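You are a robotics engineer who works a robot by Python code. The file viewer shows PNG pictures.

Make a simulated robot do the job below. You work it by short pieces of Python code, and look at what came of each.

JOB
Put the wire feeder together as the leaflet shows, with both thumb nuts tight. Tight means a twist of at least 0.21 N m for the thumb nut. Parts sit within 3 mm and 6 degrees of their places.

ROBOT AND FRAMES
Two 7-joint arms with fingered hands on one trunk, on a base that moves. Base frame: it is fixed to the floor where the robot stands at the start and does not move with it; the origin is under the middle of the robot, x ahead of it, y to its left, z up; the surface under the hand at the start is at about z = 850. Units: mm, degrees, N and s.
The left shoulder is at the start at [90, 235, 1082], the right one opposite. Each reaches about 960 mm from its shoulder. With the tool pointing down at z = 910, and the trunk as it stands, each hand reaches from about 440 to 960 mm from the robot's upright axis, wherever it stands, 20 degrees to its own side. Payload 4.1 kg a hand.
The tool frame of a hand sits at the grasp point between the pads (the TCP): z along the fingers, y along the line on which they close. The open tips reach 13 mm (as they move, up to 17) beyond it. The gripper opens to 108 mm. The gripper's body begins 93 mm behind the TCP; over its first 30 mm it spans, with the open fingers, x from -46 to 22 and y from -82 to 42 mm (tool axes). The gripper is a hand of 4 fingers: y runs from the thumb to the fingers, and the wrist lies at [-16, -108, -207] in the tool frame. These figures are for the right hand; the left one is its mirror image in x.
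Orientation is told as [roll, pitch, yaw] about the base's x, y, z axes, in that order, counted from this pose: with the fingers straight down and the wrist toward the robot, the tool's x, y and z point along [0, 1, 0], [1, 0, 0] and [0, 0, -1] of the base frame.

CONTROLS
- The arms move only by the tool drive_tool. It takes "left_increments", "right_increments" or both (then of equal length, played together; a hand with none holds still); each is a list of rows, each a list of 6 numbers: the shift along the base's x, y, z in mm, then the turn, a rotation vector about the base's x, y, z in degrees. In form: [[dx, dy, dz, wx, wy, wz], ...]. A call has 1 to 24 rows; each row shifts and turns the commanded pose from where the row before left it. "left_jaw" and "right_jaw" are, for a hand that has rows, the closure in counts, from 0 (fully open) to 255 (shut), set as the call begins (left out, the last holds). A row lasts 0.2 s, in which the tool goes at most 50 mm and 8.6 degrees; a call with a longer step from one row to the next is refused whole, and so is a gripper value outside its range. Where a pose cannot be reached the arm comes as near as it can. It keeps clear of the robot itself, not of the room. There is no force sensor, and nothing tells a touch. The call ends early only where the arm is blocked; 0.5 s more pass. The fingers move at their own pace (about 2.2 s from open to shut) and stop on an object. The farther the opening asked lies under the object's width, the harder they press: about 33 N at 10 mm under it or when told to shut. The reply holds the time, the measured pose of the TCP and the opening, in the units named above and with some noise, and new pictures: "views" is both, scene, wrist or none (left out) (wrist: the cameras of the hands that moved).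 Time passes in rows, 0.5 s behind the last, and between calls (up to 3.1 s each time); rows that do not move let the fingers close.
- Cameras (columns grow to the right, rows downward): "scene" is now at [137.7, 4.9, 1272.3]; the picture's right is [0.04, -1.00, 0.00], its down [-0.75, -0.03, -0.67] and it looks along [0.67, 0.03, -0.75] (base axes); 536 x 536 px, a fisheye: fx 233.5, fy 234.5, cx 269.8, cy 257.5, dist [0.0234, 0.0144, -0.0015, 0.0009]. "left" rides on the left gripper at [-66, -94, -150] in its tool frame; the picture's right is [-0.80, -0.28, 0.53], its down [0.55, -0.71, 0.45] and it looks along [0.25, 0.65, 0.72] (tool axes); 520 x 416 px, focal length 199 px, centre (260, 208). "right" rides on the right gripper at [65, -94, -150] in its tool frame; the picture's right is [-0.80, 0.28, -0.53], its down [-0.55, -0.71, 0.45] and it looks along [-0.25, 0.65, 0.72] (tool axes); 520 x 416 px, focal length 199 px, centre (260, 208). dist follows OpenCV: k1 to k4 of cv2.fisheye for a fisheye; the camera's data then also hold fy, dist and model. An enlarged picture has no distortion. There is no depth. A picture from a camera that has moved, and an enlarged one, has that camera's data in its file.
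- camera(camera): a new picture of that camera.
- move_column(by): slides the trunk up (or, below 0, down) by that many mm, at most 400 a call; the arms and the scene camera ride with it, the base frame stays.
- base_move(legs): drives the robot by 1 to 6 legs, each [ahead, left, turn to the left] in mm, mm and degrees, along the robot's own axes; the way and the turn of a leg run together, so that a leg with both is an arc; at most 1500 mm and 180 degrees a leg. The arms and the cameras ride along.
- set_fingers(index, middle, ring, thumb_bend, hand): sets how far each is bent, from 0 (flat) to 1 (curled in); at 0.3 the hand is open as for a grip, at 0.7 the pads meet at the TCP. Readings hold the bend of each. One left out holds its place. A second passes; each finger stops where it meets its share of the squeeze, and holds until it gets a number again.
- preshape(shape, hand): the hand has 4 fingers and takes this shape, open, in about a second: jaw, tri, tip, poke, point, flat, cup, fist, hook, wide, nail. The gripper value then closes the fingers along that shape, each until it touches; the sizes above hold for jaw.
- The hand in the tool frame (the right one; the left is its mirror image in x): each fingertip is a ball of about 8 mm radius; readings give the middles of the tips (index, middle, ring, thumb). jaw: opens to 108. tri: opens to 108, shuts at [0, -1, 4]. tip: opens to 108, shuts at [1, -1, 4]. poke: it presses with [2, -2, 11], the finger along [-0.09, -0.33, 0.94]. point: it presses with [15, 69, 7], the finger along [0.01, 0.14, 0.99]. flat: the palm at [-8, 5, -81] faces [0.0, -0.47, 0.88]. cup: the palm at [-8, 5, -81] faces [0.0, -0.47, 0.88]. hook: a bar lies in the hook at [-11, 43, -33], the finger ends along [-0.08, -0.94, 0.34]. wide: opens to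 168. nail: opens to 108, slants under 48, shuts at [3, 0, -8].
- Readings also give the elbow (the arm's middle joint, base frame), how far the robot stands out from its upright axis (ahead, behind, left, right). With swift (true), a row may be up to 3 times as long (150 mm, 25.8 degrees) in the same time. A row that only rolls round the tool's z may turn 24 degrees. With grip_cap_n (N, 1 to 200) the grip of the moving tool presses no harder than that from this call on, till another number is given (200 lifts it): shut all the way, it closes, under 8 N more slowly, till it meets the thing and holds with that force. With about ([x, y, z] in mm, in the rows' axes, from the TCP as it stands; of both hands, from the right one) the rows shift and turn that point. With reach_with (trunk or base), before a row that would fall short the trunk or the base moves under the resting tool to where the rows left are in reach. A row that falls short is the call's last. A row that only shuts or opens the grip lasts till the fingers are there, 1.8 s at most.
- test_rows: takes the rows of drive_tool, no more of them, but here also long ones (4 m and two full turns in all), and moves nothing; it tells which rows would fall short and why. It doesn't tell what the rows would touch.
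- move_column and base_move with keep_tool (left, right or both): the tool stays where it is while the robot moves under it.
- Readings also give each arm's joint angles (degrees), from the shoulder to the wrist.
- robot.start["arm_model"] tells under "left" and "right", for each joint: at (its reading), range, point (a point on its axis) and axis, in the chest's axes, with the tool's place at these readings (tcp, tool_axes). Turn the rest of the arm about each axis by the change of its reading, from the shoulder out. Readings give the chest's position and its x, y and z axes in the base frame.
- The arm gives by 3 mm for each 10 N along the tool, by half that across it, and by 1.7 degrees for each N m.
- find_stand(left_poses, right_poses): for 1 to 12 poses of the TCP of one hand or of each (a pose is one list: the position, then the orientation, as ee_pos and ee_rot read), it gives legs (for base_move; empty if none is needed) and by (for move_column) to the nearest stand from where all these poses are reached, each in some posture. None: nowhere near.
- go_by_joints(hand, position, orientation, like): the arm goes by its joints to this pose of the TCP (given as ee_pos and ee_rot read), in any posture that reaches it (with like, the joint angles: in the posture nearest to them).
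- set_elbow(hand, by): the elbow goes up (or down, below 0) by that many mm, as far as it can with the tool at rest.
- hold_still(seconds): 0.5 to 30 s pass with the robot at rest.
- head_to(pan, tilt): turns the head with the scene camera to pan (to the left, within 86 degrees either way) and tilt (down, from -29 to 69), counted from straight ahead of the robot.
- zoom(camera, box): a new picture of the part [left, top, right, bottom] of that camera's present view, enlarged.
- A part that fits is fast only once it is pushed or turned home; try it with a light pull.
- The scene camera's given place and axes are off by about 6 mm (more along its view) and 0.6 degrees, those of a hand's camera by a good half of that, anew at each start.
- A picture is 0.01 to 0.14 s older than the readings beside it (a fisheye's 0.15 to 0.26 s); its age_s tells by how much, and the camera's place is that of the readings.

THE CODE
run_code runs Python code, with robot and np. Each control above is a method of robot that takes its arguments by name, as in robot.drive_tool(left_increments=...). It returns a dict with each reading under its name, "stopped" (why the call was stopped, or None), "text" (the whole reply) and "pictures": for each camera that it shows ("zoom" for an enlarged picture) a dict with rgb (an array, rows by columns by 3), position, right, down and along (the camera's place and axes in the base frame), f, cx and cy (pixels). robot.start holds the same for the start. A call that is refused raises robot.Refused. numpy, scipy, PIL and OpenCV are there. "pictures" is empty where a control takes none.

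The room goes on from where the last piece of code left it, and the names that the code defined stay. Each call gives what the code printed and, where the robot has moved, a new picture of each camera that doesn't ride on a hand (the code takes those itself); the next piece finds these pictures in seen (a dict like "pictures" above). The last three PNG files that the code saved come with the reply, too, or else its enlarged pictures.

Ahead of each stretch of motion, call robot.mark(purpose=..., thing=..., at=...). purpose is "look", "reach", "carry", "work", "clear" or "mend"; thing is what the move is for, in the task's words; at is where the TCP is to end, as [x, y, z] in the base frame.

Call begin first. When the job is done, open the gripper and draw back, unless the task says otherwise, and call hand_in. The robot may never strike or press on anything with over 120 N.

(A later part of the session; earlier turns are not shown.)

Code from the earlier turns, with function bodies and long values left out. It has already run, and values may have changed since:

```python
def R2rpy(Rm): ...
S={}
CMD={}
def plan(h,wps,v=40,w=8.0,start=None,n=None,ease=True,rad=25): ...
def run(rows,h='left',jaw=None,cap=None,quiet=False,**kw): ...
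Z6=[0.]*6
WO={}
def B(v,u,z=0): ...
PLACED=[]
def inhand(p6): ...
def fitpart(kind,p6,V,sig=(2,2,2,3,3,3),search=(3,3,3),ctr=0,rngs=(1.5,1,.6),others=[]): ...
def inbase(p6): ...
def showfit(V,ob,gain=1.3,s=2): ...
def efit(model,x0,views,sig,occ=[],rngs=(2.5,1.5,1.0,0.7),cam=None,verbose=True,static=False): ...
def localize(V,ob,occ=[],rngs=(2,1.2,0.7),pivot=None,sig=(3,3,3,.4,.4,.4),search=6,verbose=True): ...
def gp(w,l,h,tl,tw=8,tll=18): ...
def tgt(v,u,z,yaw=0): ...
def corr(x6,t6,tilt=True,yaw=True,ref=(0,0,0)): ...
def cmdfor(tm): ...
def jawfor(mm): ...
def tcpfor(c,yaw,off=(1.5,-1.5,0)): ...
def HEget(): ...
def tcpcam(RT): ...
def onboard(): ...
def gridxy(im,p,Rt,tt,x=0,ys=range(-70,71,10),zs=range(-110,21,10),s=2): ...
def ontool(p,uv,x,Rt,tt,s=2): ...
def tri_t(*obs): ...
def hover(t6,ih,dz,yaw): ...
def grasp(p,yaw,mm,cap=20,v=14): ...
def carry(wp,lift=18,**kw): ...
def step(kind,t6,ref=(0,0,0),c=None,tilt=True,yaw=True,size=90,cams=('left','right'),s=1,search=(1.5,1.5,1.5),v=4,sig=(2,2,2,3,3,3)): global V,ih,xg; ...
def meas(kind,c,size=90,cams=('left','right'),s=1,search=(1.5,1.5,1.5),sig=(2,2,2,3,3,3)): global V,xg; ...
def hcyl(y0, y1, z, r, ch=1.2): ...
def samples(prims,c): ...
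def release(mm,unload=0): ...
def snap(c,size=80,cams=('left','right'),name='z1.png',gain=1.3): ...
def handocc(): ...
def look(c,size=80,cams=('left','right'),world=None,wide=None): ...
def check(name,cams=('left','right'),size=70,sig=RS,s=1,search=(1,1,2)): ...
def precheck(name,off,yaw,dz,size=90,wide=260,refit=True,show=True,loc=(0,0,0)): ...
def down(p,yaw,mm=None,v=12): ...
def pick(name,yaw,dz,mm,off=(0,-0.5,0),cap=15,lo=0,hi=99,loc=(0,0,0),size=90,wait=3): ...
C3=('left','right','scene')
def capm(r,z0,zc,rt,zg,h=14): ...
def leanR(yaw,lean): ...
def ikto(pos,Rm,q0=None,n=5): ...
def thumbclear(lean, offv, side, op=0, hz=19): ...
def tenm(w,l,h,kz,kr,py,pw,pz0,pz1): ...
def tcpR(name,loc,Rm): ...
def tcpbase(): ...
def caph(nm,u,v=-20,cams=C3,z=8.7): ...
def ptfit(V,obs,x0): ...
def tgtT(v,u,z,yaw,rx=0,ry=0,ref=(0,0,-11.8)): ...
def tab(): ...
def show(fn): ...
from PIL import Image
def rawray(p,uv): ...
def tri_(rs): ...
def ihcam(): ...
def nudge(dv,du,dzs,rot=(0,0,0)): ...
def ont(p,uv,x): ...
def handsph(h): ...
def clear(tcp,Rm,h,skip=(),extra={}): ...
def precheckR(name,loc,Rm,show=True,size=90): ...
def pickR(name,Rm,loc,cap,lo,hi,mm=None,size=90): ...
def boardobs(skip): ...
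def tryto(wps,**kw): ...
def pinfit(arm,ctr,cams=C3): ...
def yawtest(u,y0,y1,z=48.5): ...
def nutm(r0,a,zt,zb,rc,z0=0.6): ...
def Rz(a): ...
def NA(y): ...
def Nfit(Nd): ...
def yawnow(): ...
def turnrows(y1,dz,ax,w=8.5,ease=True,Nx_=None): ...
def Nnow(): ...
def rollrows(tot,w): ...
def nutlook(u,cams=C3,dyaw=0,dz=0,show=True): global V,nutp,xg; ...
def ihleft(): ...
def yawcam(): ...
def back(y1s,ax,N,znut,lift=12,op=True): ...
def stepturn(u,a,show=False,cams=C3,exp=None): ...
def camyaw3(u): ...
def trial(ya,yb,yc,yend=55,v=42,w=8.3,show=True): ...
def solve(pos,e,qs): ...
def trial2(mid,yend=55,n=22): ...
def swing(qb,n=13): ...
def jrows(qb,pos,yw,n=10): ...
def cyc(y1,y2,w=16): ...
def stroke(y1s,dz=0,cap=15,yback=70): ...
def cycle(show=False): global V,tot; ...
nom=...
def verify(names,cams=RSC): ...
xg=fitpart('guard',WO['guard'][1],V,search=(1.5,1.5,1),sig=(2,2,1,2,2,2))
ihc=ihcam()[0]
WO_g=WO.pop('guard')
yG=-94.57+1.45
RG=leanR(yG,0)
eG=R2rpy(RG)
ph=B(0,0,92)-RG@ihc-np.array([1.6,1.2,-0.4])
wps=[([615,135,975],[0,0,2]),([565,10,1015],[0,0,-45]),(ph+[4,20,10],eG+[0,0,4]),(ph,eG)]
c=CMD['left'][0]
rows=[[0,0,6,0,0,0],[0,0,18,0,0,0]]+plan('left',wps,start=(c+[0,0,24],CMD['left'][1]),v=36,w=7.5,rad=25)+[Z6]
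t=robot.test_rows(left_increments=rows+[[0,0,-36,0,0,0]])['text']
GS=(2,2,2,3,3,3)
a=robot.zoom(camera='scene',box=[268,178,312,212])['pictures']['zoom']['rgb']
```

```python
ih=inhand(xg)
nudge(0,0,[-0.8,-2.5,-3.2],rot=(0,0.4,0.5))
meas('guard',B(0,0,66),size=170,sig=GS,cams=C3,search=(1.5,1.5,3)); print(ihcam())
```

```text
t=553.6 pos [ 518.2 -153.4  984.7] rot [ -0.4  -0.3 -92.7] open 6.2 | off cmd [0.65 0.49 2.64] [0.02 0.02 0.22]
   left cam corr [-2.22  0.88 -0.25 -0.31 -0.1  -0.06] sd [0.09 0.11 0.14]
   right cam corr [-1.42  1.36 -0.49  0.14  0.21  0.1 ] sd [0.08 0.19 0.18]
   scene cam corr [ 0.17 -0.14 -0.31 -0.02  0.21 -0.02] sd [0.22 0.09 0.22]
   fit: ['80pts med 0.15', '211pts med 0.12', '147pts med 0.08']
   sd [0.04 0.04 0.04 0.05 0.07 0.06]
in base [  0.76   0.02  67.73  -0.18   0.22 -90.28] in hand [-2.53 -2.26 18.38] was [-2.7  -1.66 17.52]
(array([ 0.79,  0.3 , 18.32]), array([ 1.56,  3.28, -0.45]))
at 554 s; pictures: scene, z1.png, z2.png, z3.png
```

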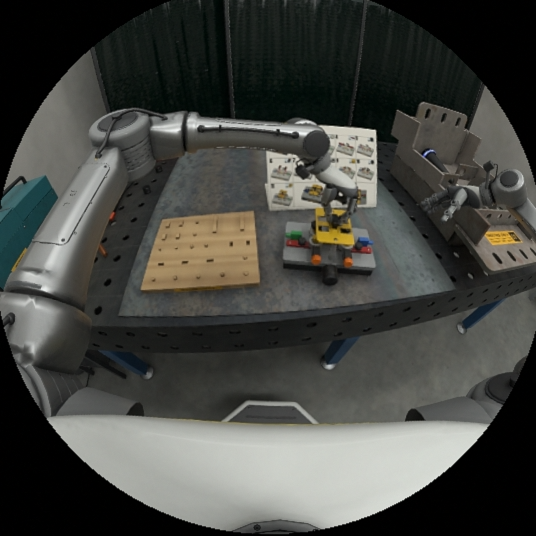

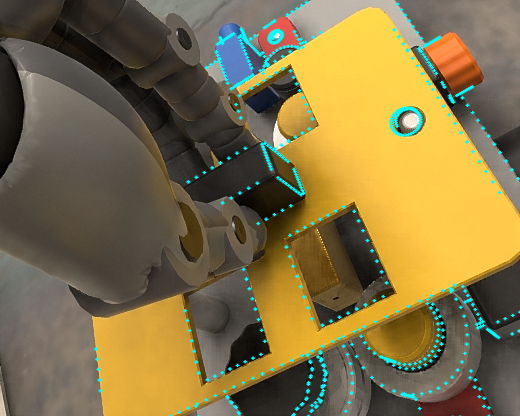

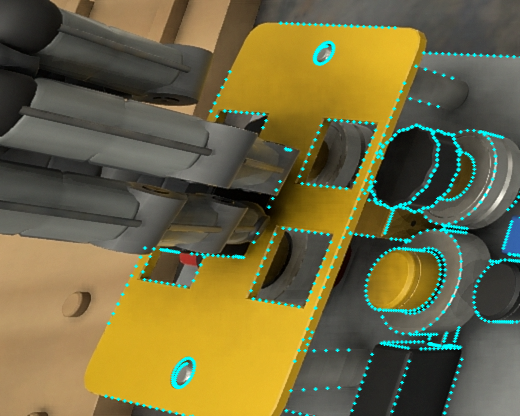

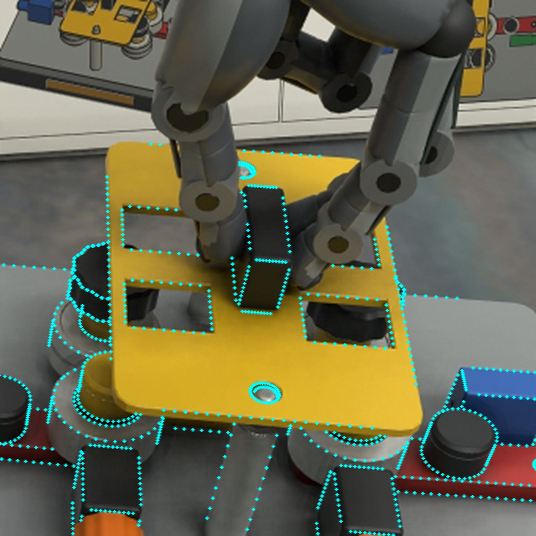

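```python
ih=inhand(xg)
nudge(-0.6,0,[-3,-3])
meas('guard',B(0,0,62),size=170,sig=GS,cams=C3,search=(1.5,1.5,3)); print(ihcam())
if inbase(xg)[2]<63.5:
    ih=inhand(xg); robot.mark(purpose='work',thing='guard',at=[517,-153,976])
    run([[0,0,-3,0,0,0],[0,0,-3.2,0,0,0],Z6])
    meas('guard',B(0,0,62),size=170,sig=GS,cams=C3,search=(1.5,1.5,3)); print(ihcam())
```

```text
t=554.7 pos [ 518.  -155.   977.6] rot [ -0.4  -0.3 -92.7] open 6.2 | off cmd [ 1.05 -1.16  1.54] [0.02 0.02 0.22]
   left cam corr [-0.77  0.19 -0.39  0.14  0.25 -0.03] sd [0.06 0.16 0.19]
   right cam corr [-1.82  0.82  0.23  0.03  0.12  0.09] sd [0.05 0.17 0.18]
   scene cam corr [ 0.11 -0.18 -0.39 -0.03  0.26  0.  ] sd [0.2  0.08 0.2 ]
   fit: ['140pts med 0.09', '130pts med 0.16', '108pts med 0.12']
   sd [0.04 0.04 0.06 0.08 0.1  0.07]
in base [ -0.33  -0.34  62.42  -0.25   1.04 -90.16] in hand [-3.52 -3.53 16.59] was [-2.53 -2.26 18.38]
(array([ 0.03, -0.87, 17.3 ]), array([ 1.88,  1.64, -0.77]))
t=555.8 pos [ 516.5 -153.8  976.4] rot [ -0.3  -0.6 -92.7] open 6.6 | off cmd [-0.45  0.04  6.54] [-0.28 -0.07  0.22]
   left cam corr [-1.16 -0.44 -0.18  0.1   0.23 -0.01] sd [0.06 0.17 0.2 ]
   right cam corr [-1.88  0.87  0.24  0.02  0.11  0.05] sd [0.05 0.17 0.17]
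   scene cam corr [-0.25 -0.03  0.04 -0.09  0.24 -0.04] sd [0.21 0.08 0.2 ]
   fit: ['124pts med 0.13', '166pts med 0.09', '155pts med 0.12']
   sd [0.04 0.04 0.04 0.05 0.07 0.06]
in base [ -0.24  -0.59  60.23   0.08  -0.01 -90.1 ] in hand [-1.9  -2.24 17.55] was [-3.52 -3.53 16.59]
(array([-0.1 , -0.69, 17.2 ]), array([2.05, 1.59, 3.14]))
at 556 s; pictures: scene, z1.png, z2.png, z3.png
```

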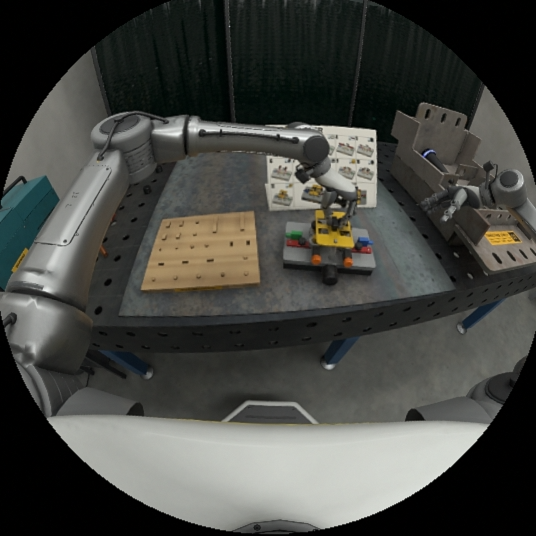

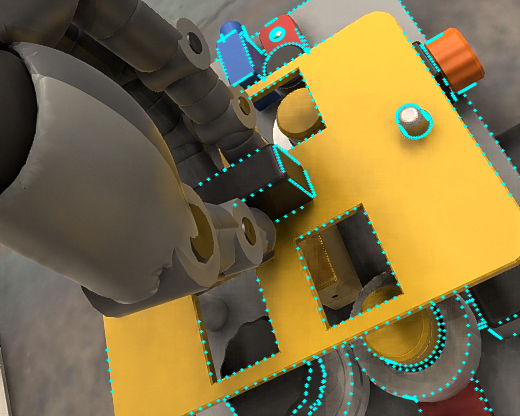

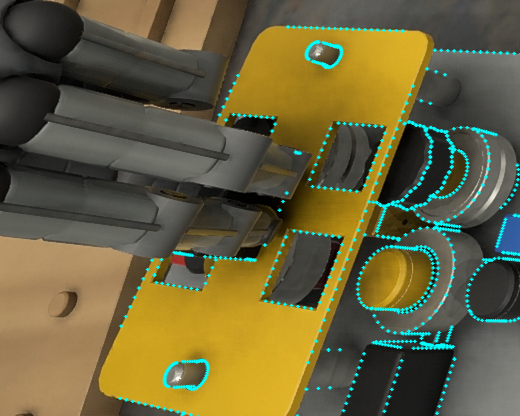

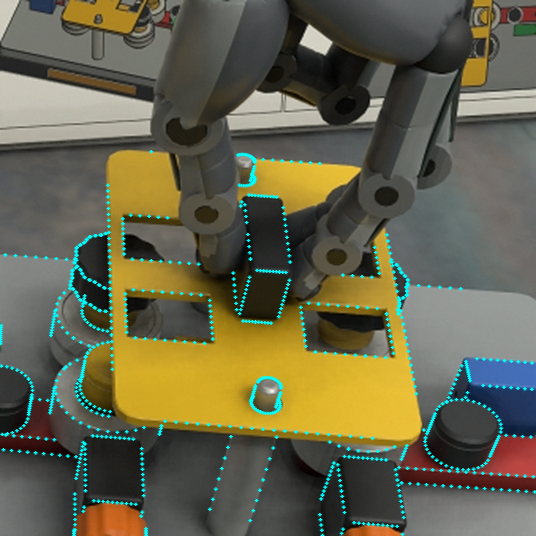

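```python
ih=inhand(xg)
run([[0,0,-3,0,0,0],[0,0,-3.3,0,0,0],Z6])
meas('guard',B(0,0,60),size=170,sig=GS,cams=C3,search=(1.5,1.5,2)); a=ihcam(); print(a)
up=a[1][2]+0.7+1.0+2.0; print(up); ih=inhand(xg)
run([[0,0,up*.5,0,0,0],[0,0,up*.5,0,0,0],Z6])
meas('guard',B(0,0,60),size=170,sig=GS,cams=C3,search=(1.5,1.5,3)); print(ihcam())
```

```text
t=556.9 pos [ 517.8 -154.4  974.4] rot [ -0.2  -0.6 -92.6] open 6.0 | off cmd [ 0.85 -0.56 10.84] [-0.29 -0.17  0.32]
   left cam corr [-1.1   0.84 -0.49  0.17  0.27 -0.  ] sd [0.06 0.15 0.18]
   right cam corr [-0.05 -0.36 -0.18 -0.21  0.03  0.04] sd [0.05 0.16 0.16]
   scene cam corr [-0.02 -0.07 -0.14 -0.08  0.23 -0.05] sd [0.2  0.08 0.2 ]
   fit: ['131pts med 0.13', '159pts med 0.07', '150pts med 0.14']
   sd [0.04 0.04 0.04 0.06 0.07 0.06]
in base [ -0.23  -0.57  60.21   0.07   0.02 -90.1 ] in hand [-3.26 -2.78 15.57] was [-1.9  -2.24 17.55]
(array([-0.29, -1.05, 16.46]), array([2.18, 1.27, 8.69]))
12.38718847713194
t=558.0 pos [ 516.9 -154.7  979.6] rot [ -0.5  -0.2 -92.8] open 6.2 | off cmd [-0.05 -0.86  3.65] [0.13 0.11 0.12]
   left cam corr [-0.73 -0.17 -0.87  0.25 -0.01  0.06] sd [0.08 0.11 0.15]
   right cam corr [-1.   -0.4  -0.38 -0.12  0.21  0.05] sd [0.05 0.18 0.18]
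   scene cam corr [-0.17  0.15  1.97 -0.1   0.23 -0.06] sd [0.21 0.08 0.21]
   fit: ['128pts med 0.13', '143pts med 0.12', '144pts med 0.09']
   sd [0.04 0.04 0.04 0.06 0.07 0.06]
in base [ -0.52  -0.6   62.18  -0.21   1.06 -89.93] in hand [-2.56 -3.   18.83] was [-3.26 -2.78 15.57]
(array([ 0.14, -1.67, 17.41]), array([ 1.44,  0.54, -0.79]))
at 558 s; pictures: scene, z1.png, z2.png, z3.png
```

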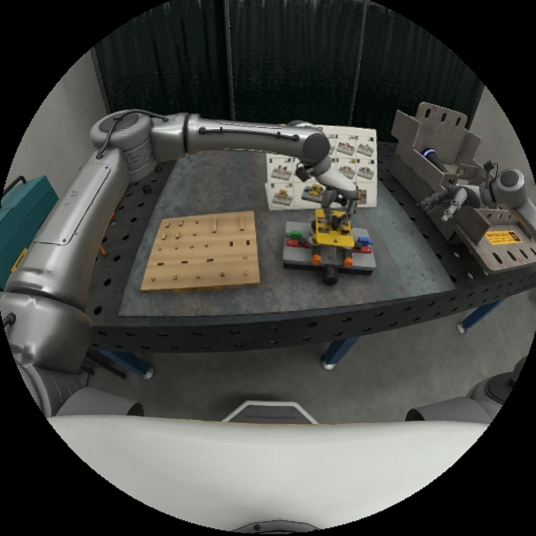

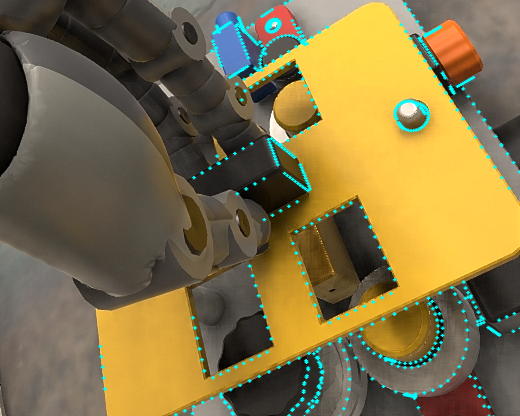

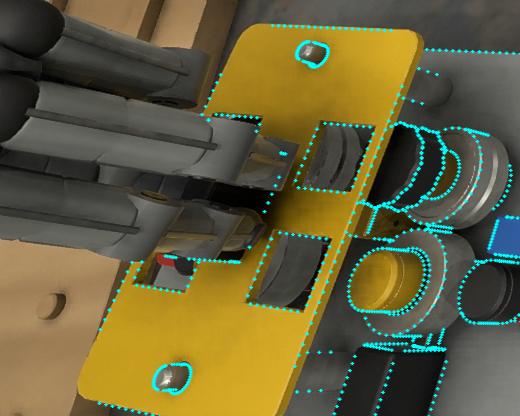

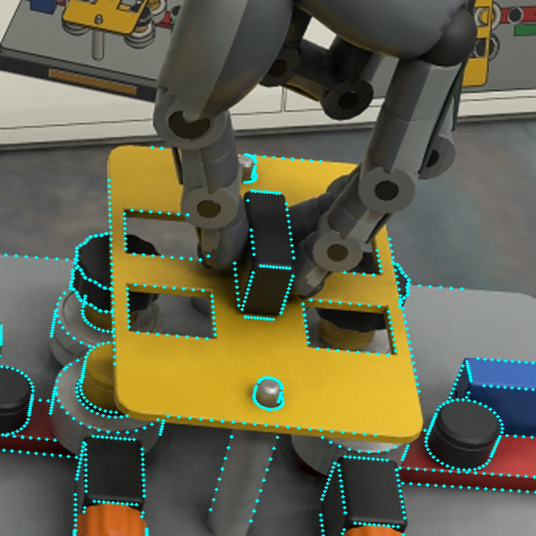

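```python
run([[0.3,0.5,-3.2,0,0,0]],quiet=True)
robot.mark(purpose='clear',thing='guard',at=[470,200,1080])
run([Z6],jaw=jawfor(32),cap=200); print(S['left_fingertips']); assert S['left_opening']>24
WO['guardP']=('guard',tgt(0,0,60.2,-90)); PLACED.append('guardP')
c=CMD['left'][0]; e0=R2rpy(CMD['left'][1])
wps=[(c+[0,6,70],e0),([470,200,1080],[0,0,-90])]
rows=[[0,0,8,0,0,0],[0,0,18,0,0,0]]+plan('left',wps,start=(c+[0,0,26],CMD['left'][1]),v=42,w=8,rad=25)
t=robot.test_rows(left_increments=rows)['text']; assert 'every row' in t,t
run(rows,jaw=0)
nom['guardP']=(0,0,60.2)
verify(['guardP','green','blue','T1','T2','capKL','capKR','prsR','prsL','capYR','capYL','nutRight','nutLeft'],cams=C3)
snap(B(0,0,25),size=260,cams=C3,name='z1.png')
```

```text
t=560.1 pos [ 517.2 -153.2  975. ] rot [ -0.5  -0.2 -92.8] open 31.7 | off cmd [-0.05  0.14  2.25] [0.13 0.11 0.12]
[[-8.4, 23.7, 4.0], [8.1, 23.6, 3.9], [27.3, -8.0, -60.4], [2.3, -25.6, 3.5]]
t=563.2 pos [ 469.7  200.2 1081.4] rot [  0.    0.  -89.9] open 103.3 | off cmd [-0.3  0.2  1.4] [ 0.  -0.   0.1]
guardP    [ 0.4 -0.1 -0. ] tilt [ 0. -0.] yaw -89.6 ["fit: ['131pts med 0.04', '142pts med 0.07', '207pts med 0.07']"]
green     [ 0.2 -0.2  0.2] tilt [-0.3 -0.9] yaw 0.9 ["fit: ['18pts med 0.06', '13pts med 0.12', '22pts med 0.16']"]
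blue      [0.6 0.3 0.2] tilt [0.1 0.5] yaw -179.5 ["fit: ['6pts med 0.02', '76pts med 0.05', '31pts med 0.07']"]
T1        [-0.5 -0.3  0.7] tilt [-0.4 -0. ] yaw -89.9 ["fit: ['16pts med 0.08', '87pts med 0.09', '26pts med 0.05']"]
T2        [-0.6  0.2  0.9] tilt [ 0.8 -0.2] yaw -89.4 ["fit: ['56pts med 0.07', '5pts med 0.11', '41pts med 0.08']"]
capKL     [ 0.2 -0.   0.1] tilt [-0.7 -0.4] yaw 0.0 ["fit: ['29pts med 0.08', '-', '28pts med 0.07']"]
capKR     [0.2 0.5 1.3] tilt [ 1.3 -0.4] yaw -0.0 ["fit: ['-', '26pts med 0.11', '26pts med 0.04']"]
prsR      [-0.7 -0.3  0.6] tilt [ 0.9 -0.3] yaw 0.0 ["fit: ['-', '61pts med 0.07', '7pts med 0.04']"]
prsL      [-0.9  0.3  0.5] tilt [-0.8 -0.2] yaw 0.0 ["fit: ['47pts med 0.05', '-', '37pts med 0.06']"]
capYR     [-1.   0.5 -0. ] tilt [-0. -0.] yaw -0.0 ["fit: ['-', '47pts med 0.03', '-']"]
capYL     [-1.  -0.1  0.4] tilt [-0.6  0.2] yaw 0.0 ["fit: ['38pts med 0.03', '-', '16pts med 0.02']"]
nutRight  [-0.2  0.2 -0.3] tilt [0.3 0.1] yaw 35.7 ["fit: ['-', '103pts med 0.03', '19pts med 0.05']"]
nutLeft   [-0.  -0.2 -0.4] tilt [-0.   0.3] yaw 39.3 ["fit: ['21pts med 0.04', '-', '48pts med 0.07']"]
at 563 s; pictures: scene, z1.png
```

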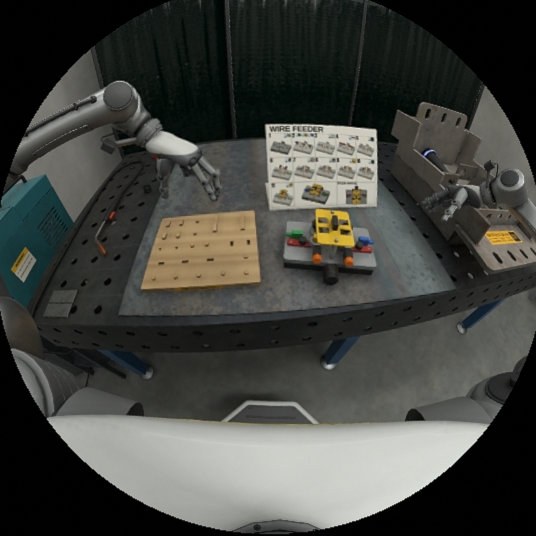

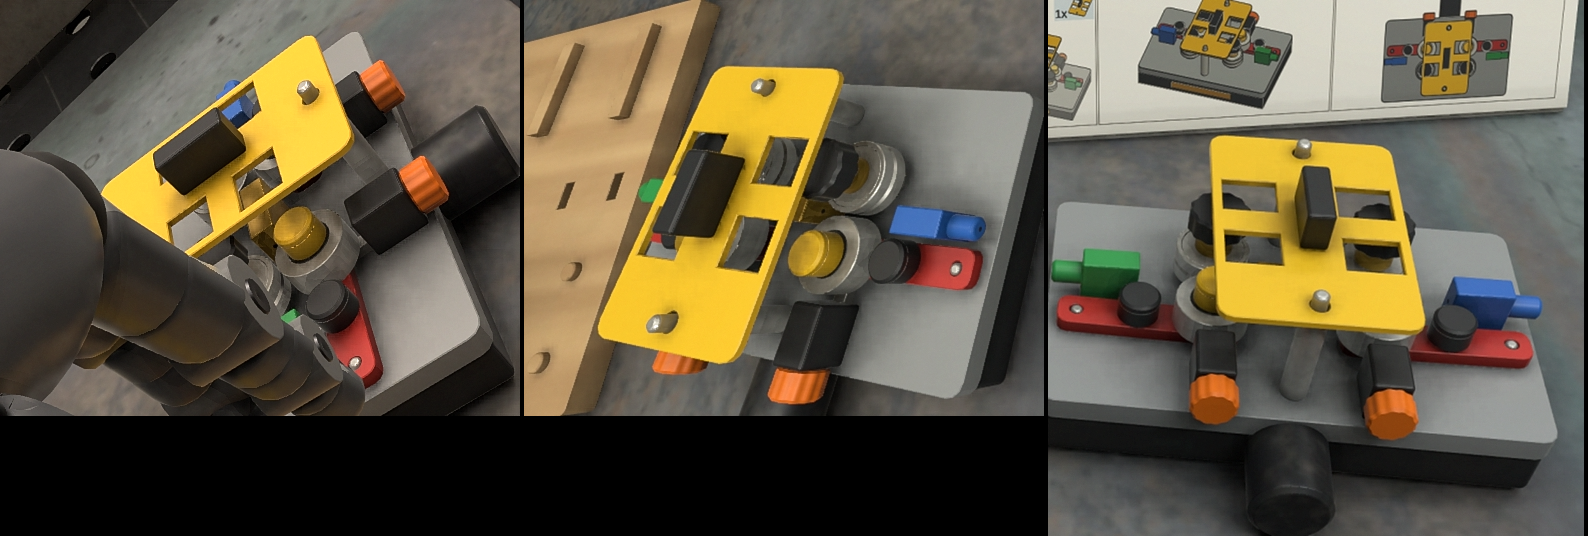

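Request:
hand_in()

```text
Handed in.
```

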